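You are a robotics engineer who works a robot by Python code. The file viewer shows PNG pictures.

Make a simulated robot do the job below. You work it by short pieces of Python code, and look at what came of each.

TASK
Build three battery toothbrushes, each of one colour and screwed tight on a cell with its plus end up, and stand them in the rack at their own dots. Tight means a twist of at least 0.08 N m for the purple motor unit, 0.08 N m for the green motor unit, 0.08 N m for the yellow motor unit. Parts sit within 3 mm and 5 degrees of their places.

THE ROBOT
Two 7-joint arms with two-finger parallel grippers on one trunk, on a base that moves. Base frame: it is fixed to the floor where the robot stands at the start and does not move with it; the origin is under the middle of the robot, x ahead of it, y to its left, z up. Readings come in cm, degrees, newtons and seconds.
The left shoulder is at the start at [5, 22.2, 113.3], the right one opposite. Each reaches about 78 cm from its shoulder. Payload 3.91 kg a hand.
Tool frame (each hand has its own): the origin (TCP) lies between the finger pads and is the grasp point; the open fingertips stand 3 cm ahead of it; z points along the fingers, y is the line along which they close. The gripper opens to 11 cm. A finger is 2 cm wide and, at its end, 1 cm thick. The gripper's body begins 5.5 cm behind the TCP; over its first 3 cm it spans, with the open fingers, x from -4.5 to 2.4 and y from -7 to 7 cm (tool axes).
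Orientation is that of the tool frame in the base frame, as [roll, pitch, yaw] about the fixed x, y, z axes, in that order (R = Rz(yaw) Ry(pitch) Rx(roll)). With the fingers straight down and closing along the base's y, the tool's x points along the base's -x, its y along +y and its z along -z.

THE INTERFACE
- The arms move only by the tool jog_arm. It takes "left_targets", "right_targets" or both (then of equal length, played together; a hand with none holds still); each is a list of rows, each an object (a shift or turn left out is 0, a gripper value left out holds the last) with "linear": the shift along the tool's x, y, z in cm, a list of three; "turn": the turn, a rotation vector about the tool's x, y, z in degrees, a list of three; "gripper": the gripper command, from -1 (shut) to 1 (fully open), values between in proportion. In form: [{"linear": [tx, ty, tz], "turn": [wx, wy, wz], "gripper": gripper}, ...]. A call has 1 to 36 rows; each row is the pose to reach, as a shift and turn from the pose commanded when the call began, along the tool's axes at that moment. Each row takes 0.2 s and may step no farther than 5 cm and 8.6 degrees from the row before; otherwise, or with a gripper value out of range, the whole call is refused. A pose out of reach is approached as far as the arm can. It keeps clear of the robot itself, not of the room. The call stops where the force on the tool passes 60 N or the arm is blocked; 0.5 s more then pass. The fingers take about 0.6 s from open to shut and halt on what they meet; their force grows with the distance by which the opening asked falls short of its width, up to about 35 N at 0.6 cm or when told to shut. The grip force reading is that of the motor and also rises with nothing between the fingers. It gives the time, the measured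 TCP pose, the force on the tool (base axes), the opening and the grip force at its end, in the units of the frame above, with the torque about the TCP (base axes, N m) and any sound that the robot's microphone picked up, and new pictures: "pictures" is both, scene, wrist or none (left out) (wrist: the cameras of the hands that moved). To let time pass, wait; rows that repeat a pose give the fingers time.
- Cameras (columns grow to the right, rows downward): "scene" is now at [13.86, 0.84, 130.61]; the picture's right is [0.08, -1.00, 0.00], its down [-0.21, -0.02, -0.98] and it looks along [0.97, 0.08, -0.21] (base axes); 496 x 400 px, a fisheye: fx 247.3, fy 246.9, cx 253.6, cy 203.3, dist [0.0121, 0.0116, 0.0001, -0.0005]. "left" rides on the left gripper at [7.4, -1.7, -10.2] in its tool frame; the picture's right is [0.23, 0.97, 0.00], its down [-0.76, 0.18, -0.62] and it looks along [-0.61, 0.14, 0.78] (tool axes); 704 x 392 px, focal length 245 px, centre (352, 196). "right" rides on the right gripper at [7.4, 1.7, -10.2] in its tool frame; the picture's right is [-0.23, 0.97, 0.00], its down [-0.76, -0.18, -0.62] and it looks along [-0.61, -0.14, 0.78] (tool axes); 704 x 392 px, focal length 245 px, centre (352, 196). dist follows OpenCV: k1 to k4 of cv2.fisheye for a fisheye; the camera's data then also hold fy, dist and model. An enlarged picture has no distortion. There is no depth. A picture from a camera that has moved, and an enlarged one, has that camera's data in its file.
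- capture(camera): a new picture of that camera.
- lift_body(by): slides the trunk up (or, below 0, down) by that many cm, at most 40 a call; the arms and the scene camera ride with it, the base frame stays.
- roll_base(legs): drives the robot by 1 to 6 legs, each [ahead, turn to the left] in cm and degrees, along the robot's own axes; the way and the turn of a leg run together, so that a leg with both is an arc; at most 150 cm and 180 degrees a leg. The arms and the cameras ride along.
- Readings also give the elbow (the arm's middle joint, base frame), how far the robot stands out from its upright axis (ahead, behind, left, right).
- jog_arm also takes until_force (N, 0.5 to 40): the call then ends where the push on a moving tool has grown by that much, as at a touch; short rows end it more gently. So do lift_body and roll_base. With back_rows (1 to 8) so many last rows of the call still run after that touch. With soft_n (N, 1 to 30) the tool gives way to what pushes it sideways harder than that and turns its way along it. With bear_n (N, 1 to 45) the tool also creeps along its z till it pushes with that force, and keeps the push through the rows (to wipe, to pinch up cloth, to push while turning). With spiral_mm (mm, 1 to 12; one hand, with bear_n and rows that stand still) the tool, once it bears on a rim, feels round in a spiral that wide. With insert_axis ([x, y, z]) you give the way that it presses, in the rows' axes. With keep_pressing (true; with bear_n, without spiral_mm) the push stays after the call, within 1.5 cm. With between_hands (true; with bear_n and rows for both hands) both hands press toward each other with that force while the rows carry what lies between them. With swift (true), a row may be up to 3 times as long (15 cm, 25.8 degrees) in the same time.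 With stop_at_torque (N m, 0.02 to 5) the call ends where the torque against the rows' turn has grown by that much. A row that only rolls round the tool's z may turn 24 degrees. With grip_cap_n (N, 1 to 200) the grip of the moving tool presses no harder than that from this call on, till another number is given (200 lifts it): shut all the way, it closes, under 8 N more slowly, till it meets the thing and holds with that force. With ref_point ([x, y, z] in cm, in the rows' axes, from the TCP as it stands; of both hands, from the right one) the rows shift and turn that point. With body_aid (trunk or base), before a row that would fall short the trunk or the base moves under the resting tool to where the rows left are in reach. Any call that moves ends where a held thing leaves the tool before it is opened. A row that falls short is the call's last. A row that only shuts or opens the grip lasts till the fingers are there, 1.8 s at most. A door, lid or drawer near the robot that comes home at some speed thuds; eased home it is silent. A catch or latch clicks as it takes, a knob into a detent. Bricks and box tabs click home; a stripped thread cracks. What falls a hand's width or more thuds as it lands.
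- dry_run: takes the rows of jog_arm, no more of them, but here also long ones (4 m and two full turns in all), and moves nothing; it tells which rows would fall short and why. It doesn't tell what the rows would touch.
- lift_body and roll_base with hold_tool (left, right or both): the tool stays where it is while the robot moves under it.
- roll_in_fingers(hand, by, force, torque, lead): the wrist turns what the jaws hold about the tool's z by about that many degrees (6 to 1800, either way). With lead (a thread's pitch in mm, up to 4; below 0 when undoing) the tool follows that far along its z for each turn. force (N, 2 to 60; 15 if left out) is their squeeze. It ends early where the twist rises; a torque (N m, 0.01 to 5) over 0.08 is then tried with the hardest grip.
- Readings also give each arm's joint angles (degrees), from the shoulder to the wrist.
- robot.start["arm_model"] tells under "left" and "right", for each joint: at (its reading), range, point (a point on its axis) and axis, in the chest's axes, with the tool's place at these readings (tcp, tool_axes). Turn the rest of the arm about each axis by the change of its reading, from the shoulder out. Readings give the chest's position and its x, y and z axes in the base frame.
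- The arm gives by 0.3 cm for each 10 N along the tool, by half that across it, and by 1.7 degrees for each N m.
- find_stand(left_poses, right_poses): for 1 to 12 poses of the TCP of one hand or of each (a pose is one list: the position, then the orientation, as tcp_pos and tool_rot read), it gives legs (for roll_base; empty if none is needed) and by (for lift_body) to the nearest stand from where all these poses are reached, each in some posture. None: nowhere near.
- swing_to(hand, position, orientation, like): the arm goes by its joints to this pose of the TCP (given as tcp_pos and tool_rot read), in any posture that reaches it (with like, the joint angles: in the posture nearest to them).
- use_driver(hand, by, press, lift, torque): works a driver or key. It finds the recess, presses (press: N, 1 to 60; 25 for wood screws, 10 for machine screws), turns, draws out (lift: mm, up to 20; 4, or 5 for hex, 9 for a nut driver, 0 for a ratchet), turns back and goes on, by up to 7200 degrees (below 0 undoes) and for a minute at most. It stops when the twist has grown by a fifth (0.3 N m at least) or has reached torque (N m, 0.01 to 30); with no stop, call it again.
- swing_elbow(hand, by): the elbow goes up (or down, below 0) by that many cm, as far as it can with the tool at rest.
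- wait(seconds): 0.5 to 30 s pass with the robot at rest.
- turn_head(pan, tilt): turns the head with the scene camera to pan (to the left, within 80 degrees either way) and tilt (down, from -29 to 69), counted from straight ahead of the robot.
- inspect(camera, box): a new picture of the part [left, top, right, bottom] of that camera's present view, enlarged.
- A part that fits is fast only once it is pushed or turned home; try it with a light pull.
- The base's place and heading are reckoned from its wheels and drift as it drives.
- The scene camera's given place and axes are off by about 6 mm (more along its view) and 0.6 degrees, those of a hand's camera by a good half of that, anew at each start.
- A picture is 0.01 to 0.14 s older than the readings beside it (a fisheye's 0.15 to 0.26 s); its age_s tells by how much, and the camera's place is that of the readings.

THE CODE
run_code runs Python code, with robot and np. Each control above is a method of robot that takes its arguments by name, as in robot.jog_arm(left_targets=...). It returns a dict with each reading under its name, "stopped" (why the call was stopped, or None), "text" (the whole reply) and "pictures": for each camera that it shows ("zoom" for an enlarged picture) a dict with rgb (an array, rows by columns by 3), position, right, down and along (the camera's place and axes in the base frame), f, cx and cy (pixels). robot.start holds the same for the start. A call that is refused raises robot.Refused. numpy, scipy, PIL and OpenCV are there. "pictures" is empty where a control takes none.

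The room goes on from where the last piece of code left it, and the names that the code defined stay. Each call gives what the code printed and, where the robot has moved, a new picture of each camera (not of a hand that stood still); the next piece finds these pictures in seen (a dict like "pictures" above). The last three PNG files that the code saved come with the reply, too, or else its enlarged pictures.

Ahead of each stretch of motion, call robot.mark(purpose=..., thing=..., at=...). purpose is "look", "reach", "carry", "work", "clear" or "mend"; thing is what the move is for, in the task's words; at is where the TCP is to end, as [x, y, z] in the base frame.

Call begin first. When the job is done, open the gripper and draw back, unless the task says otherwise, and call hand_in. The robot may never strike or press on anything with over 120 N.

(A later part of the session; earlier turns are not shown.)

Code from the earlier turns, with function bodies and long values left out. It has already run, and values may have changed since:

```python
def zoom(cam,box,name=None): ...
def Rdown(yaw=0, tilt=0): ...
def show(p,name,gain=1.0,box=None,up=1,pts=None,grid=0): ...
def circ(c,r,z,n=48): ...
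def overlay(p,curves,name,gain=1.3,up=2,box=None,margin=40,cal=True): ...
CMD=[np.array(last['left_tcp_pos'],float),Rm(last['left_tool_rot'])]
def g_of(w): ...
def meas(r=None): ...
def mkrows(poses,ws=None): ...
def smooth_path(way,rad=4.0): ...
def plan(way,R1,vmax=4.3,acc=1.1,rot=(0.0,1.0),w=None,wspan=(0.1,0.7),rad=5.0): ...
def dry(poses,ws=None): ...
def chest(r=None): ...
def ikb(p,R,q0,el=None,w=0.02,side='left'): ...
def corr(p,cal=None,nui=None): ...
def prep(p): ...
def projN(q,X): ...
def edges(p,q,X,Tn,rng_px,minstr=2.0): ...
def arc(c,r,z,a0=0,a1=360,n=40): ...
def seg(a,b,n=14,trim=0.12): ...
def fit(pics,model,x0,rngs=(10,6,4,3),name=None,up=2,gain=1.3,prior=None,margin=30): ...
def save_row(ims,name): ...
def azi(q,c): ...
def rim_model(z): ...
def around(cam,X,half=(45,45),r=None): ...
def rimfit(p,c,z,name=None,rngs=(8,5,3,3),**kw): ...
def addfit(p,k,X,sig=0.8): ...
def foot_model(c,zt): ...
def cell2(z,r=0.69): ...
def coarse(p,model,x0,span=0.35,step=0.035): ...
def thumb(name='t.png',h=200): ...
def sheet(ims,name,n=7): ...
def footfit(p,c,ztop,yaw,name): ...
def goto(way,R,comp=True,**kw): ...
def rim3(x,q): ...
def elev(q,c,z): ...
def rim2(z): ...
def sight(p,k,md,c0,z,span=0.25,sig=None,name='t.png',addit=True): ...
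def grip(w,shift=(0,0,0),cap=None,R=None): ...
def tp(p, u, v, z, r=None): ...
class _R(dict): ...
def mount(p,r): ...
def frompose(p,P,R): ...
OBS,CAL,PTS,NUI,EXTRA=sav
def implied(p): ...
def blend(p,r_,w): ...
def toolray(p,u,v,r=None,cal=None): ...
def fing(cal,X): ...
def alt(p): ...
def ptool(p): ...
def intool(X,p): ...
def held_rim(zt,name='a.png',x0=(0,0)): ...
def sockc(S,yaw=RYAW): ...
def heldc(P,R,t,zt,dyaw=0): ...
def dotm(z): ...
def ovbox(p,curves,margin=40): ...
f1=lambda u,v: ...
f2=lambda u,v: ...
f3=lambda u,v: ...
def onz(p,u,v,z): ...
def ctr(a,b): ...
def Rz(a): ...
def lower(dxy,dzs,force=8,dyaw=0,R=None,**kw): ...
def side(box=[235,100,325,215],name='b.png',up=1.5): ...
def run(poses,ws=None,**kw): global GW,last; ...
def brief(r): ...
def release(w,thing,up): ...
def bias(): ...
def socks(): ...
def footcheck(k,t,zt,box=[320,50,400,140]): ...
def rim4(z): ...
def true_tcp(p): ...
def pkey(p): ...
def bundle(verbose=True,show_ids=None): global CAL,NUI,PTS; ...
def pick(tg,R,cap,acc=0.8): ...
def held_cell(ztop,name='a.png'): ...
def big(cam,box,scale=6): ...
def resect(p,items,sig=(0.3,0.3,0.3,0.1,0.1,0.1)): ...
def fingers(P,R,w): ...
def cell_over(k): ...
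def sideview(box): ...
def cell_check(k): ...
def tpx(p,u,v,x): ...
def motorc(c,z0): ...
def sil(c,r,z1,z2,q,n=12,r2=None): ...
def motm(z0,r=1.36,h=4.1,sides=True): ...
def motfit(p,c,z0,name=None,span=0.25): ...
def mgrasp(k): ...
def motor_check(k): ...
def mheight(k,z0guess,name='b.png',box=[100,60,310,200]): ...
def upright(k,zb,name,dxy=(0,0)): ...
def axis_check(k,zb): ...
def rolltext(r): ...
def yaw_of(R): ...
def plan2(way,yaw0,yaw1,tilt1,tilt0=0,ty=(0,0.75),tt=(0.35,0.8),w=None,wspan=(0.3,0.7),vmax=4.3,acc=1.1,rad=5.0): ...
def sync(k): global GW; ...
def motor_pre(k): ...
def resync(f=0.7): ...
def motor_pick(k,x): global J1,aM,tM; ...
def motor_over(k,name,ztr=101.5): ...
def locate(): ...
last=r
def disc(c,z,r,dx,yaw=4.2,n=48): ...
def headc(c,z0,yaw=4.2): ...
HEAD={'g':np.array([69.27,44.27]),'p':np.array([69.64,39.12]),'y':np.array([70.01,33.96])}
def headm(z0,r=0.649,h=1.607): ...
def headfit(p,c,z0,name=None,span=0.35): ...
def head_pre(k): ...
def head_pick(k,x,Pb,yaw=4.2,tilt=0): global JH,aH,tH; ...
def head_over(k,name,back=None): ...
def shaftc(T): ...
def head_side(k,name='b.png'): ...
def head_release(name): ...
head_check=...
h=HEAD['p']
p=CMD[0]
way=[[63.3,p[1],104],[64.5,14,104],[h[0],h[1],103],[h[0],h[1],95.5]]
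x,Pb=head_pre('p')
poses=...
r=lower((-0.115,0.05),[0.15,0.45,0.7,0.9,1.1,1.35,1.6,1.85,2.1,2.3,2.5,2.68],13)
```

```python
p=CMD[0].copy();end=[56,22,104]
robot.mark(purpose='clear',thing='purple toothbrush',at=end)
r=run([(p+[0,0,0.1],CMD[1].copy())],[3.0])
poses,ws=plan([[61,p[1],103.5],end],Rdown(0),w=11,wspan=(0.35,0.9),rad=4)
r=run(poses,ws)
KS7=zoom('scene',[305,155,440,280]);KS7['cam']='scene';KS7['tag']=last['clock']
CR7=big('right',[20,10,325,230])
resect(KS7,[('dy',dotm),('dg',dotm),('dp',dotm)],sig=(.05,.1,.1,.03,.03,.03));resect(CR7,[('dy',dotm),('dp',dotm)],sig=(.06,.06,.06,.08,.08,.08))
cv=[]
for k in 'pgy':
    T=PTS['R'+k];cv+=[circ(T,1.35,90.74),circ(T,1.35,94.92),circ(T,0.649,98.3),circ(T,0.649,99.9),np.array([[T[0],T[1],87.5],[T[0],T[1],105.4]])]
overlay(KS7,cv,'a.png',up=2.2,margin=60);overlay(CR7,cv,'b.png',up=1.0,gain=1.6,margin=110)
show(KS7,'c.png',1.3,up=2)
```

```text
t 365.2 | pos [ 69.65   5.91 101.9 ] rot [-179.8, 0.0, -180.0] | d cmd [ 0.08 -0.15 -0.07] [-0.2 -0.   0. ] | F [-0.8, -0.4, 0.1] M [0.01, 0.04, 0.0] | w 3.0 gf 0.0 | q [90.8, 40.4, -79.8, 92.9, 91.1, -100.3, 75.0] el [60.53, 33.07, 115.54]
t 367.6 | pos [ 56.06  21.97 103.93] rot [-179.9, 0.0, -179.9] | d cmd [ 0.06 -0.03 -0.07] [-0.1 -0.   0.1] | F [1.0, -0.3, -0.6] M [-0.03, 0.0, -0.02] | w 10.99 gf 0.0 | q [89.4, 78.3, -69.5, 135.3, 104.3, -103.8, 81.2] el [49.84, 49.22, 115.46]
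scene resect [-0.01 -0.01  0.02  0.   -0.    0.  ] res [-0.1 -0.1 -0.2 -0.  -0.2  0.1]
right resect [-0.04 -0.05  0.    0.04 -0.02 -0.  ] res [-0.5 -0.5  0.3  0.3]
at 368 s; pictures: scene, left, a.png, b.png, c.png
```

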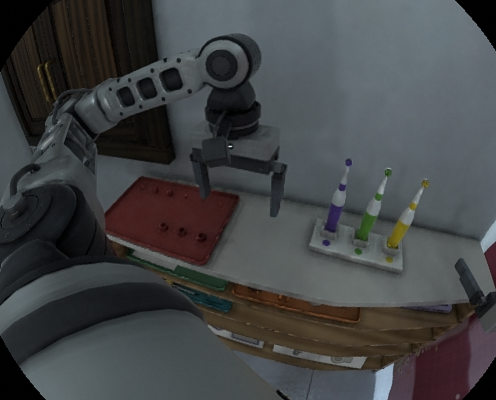

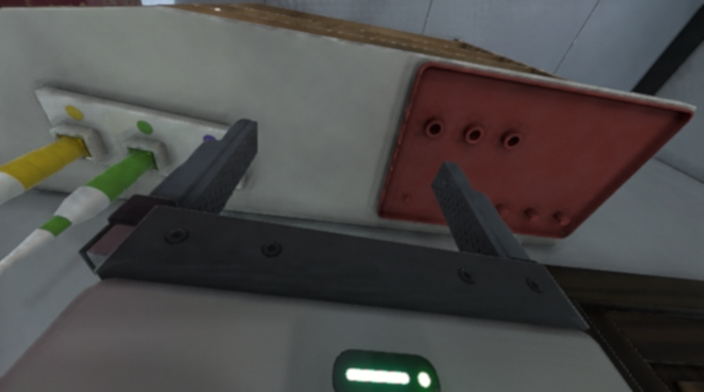

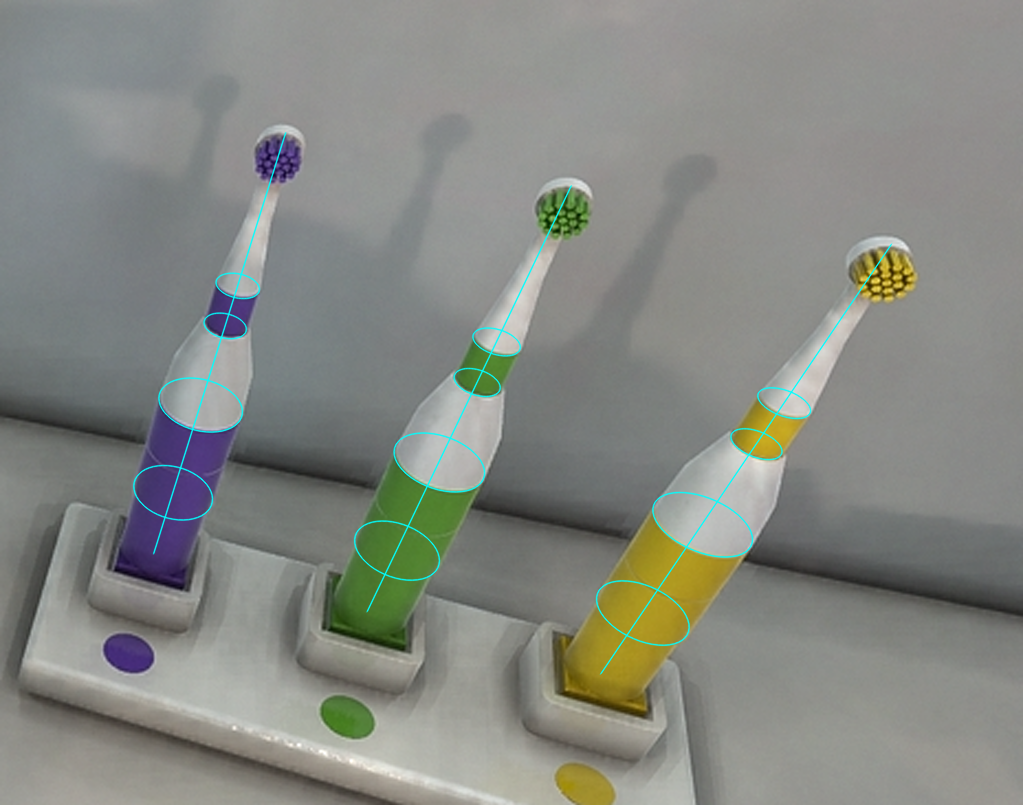

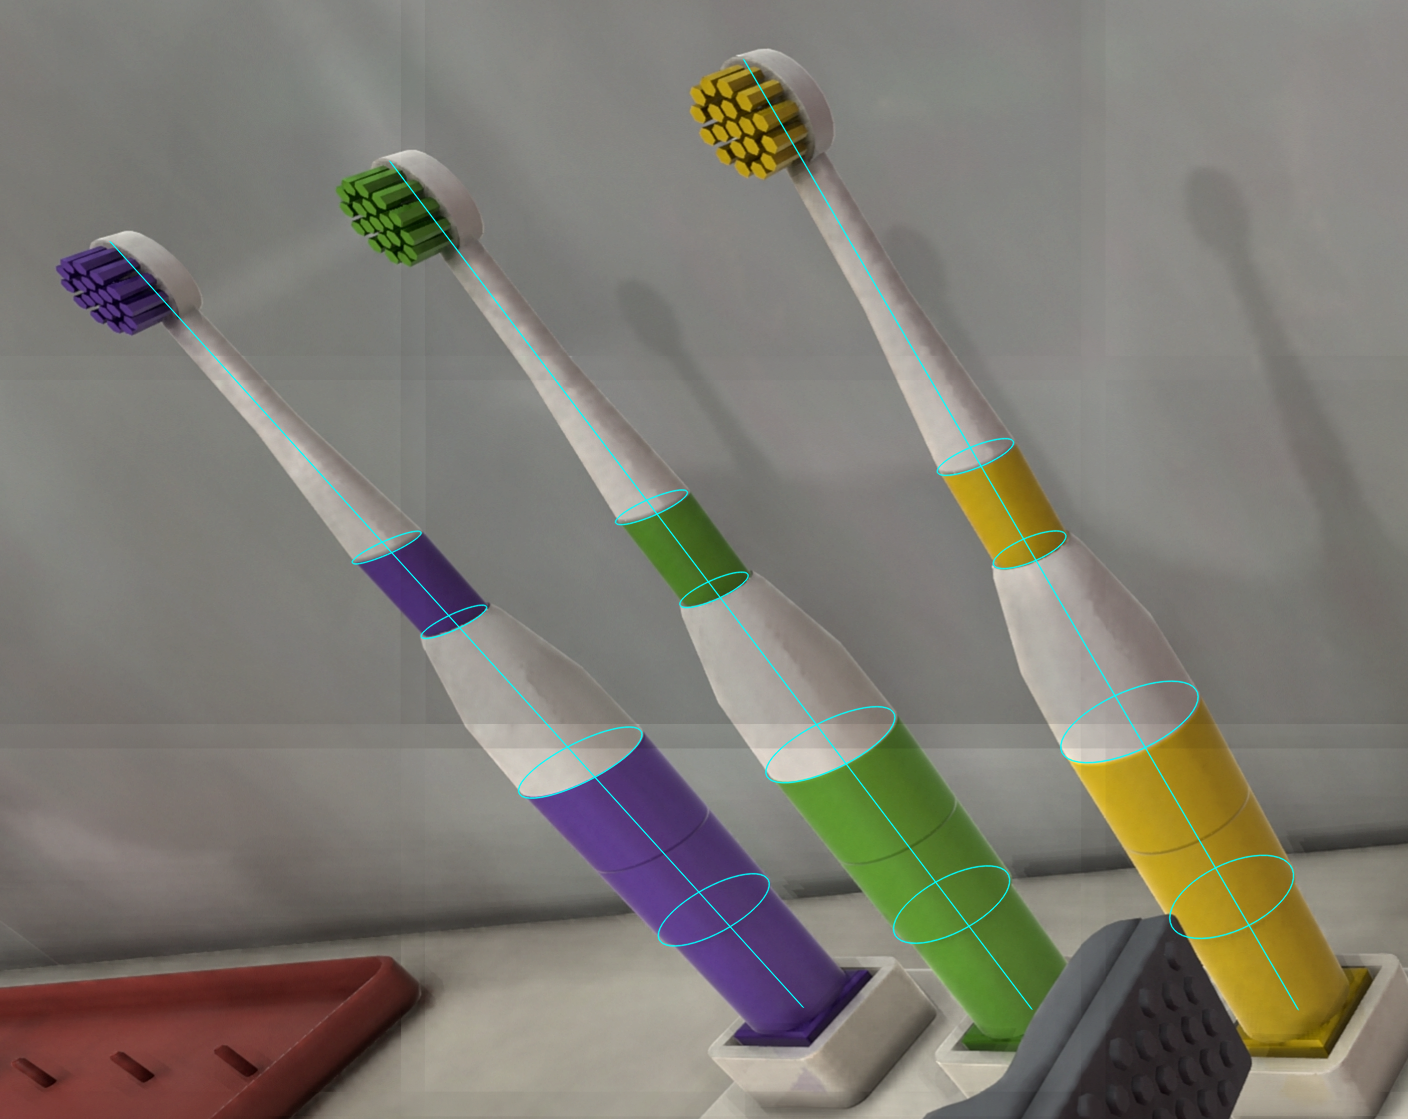

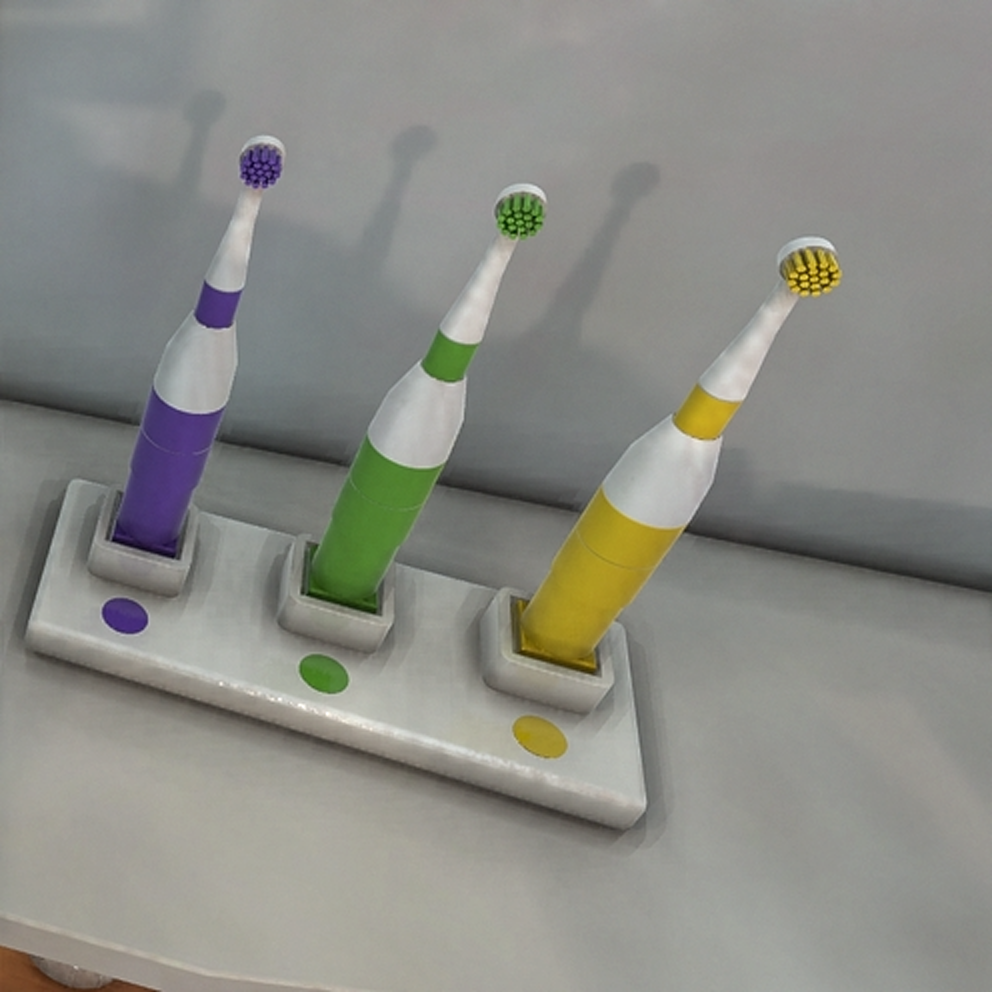

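Request:
hand_in()

```text
Handed in.
```

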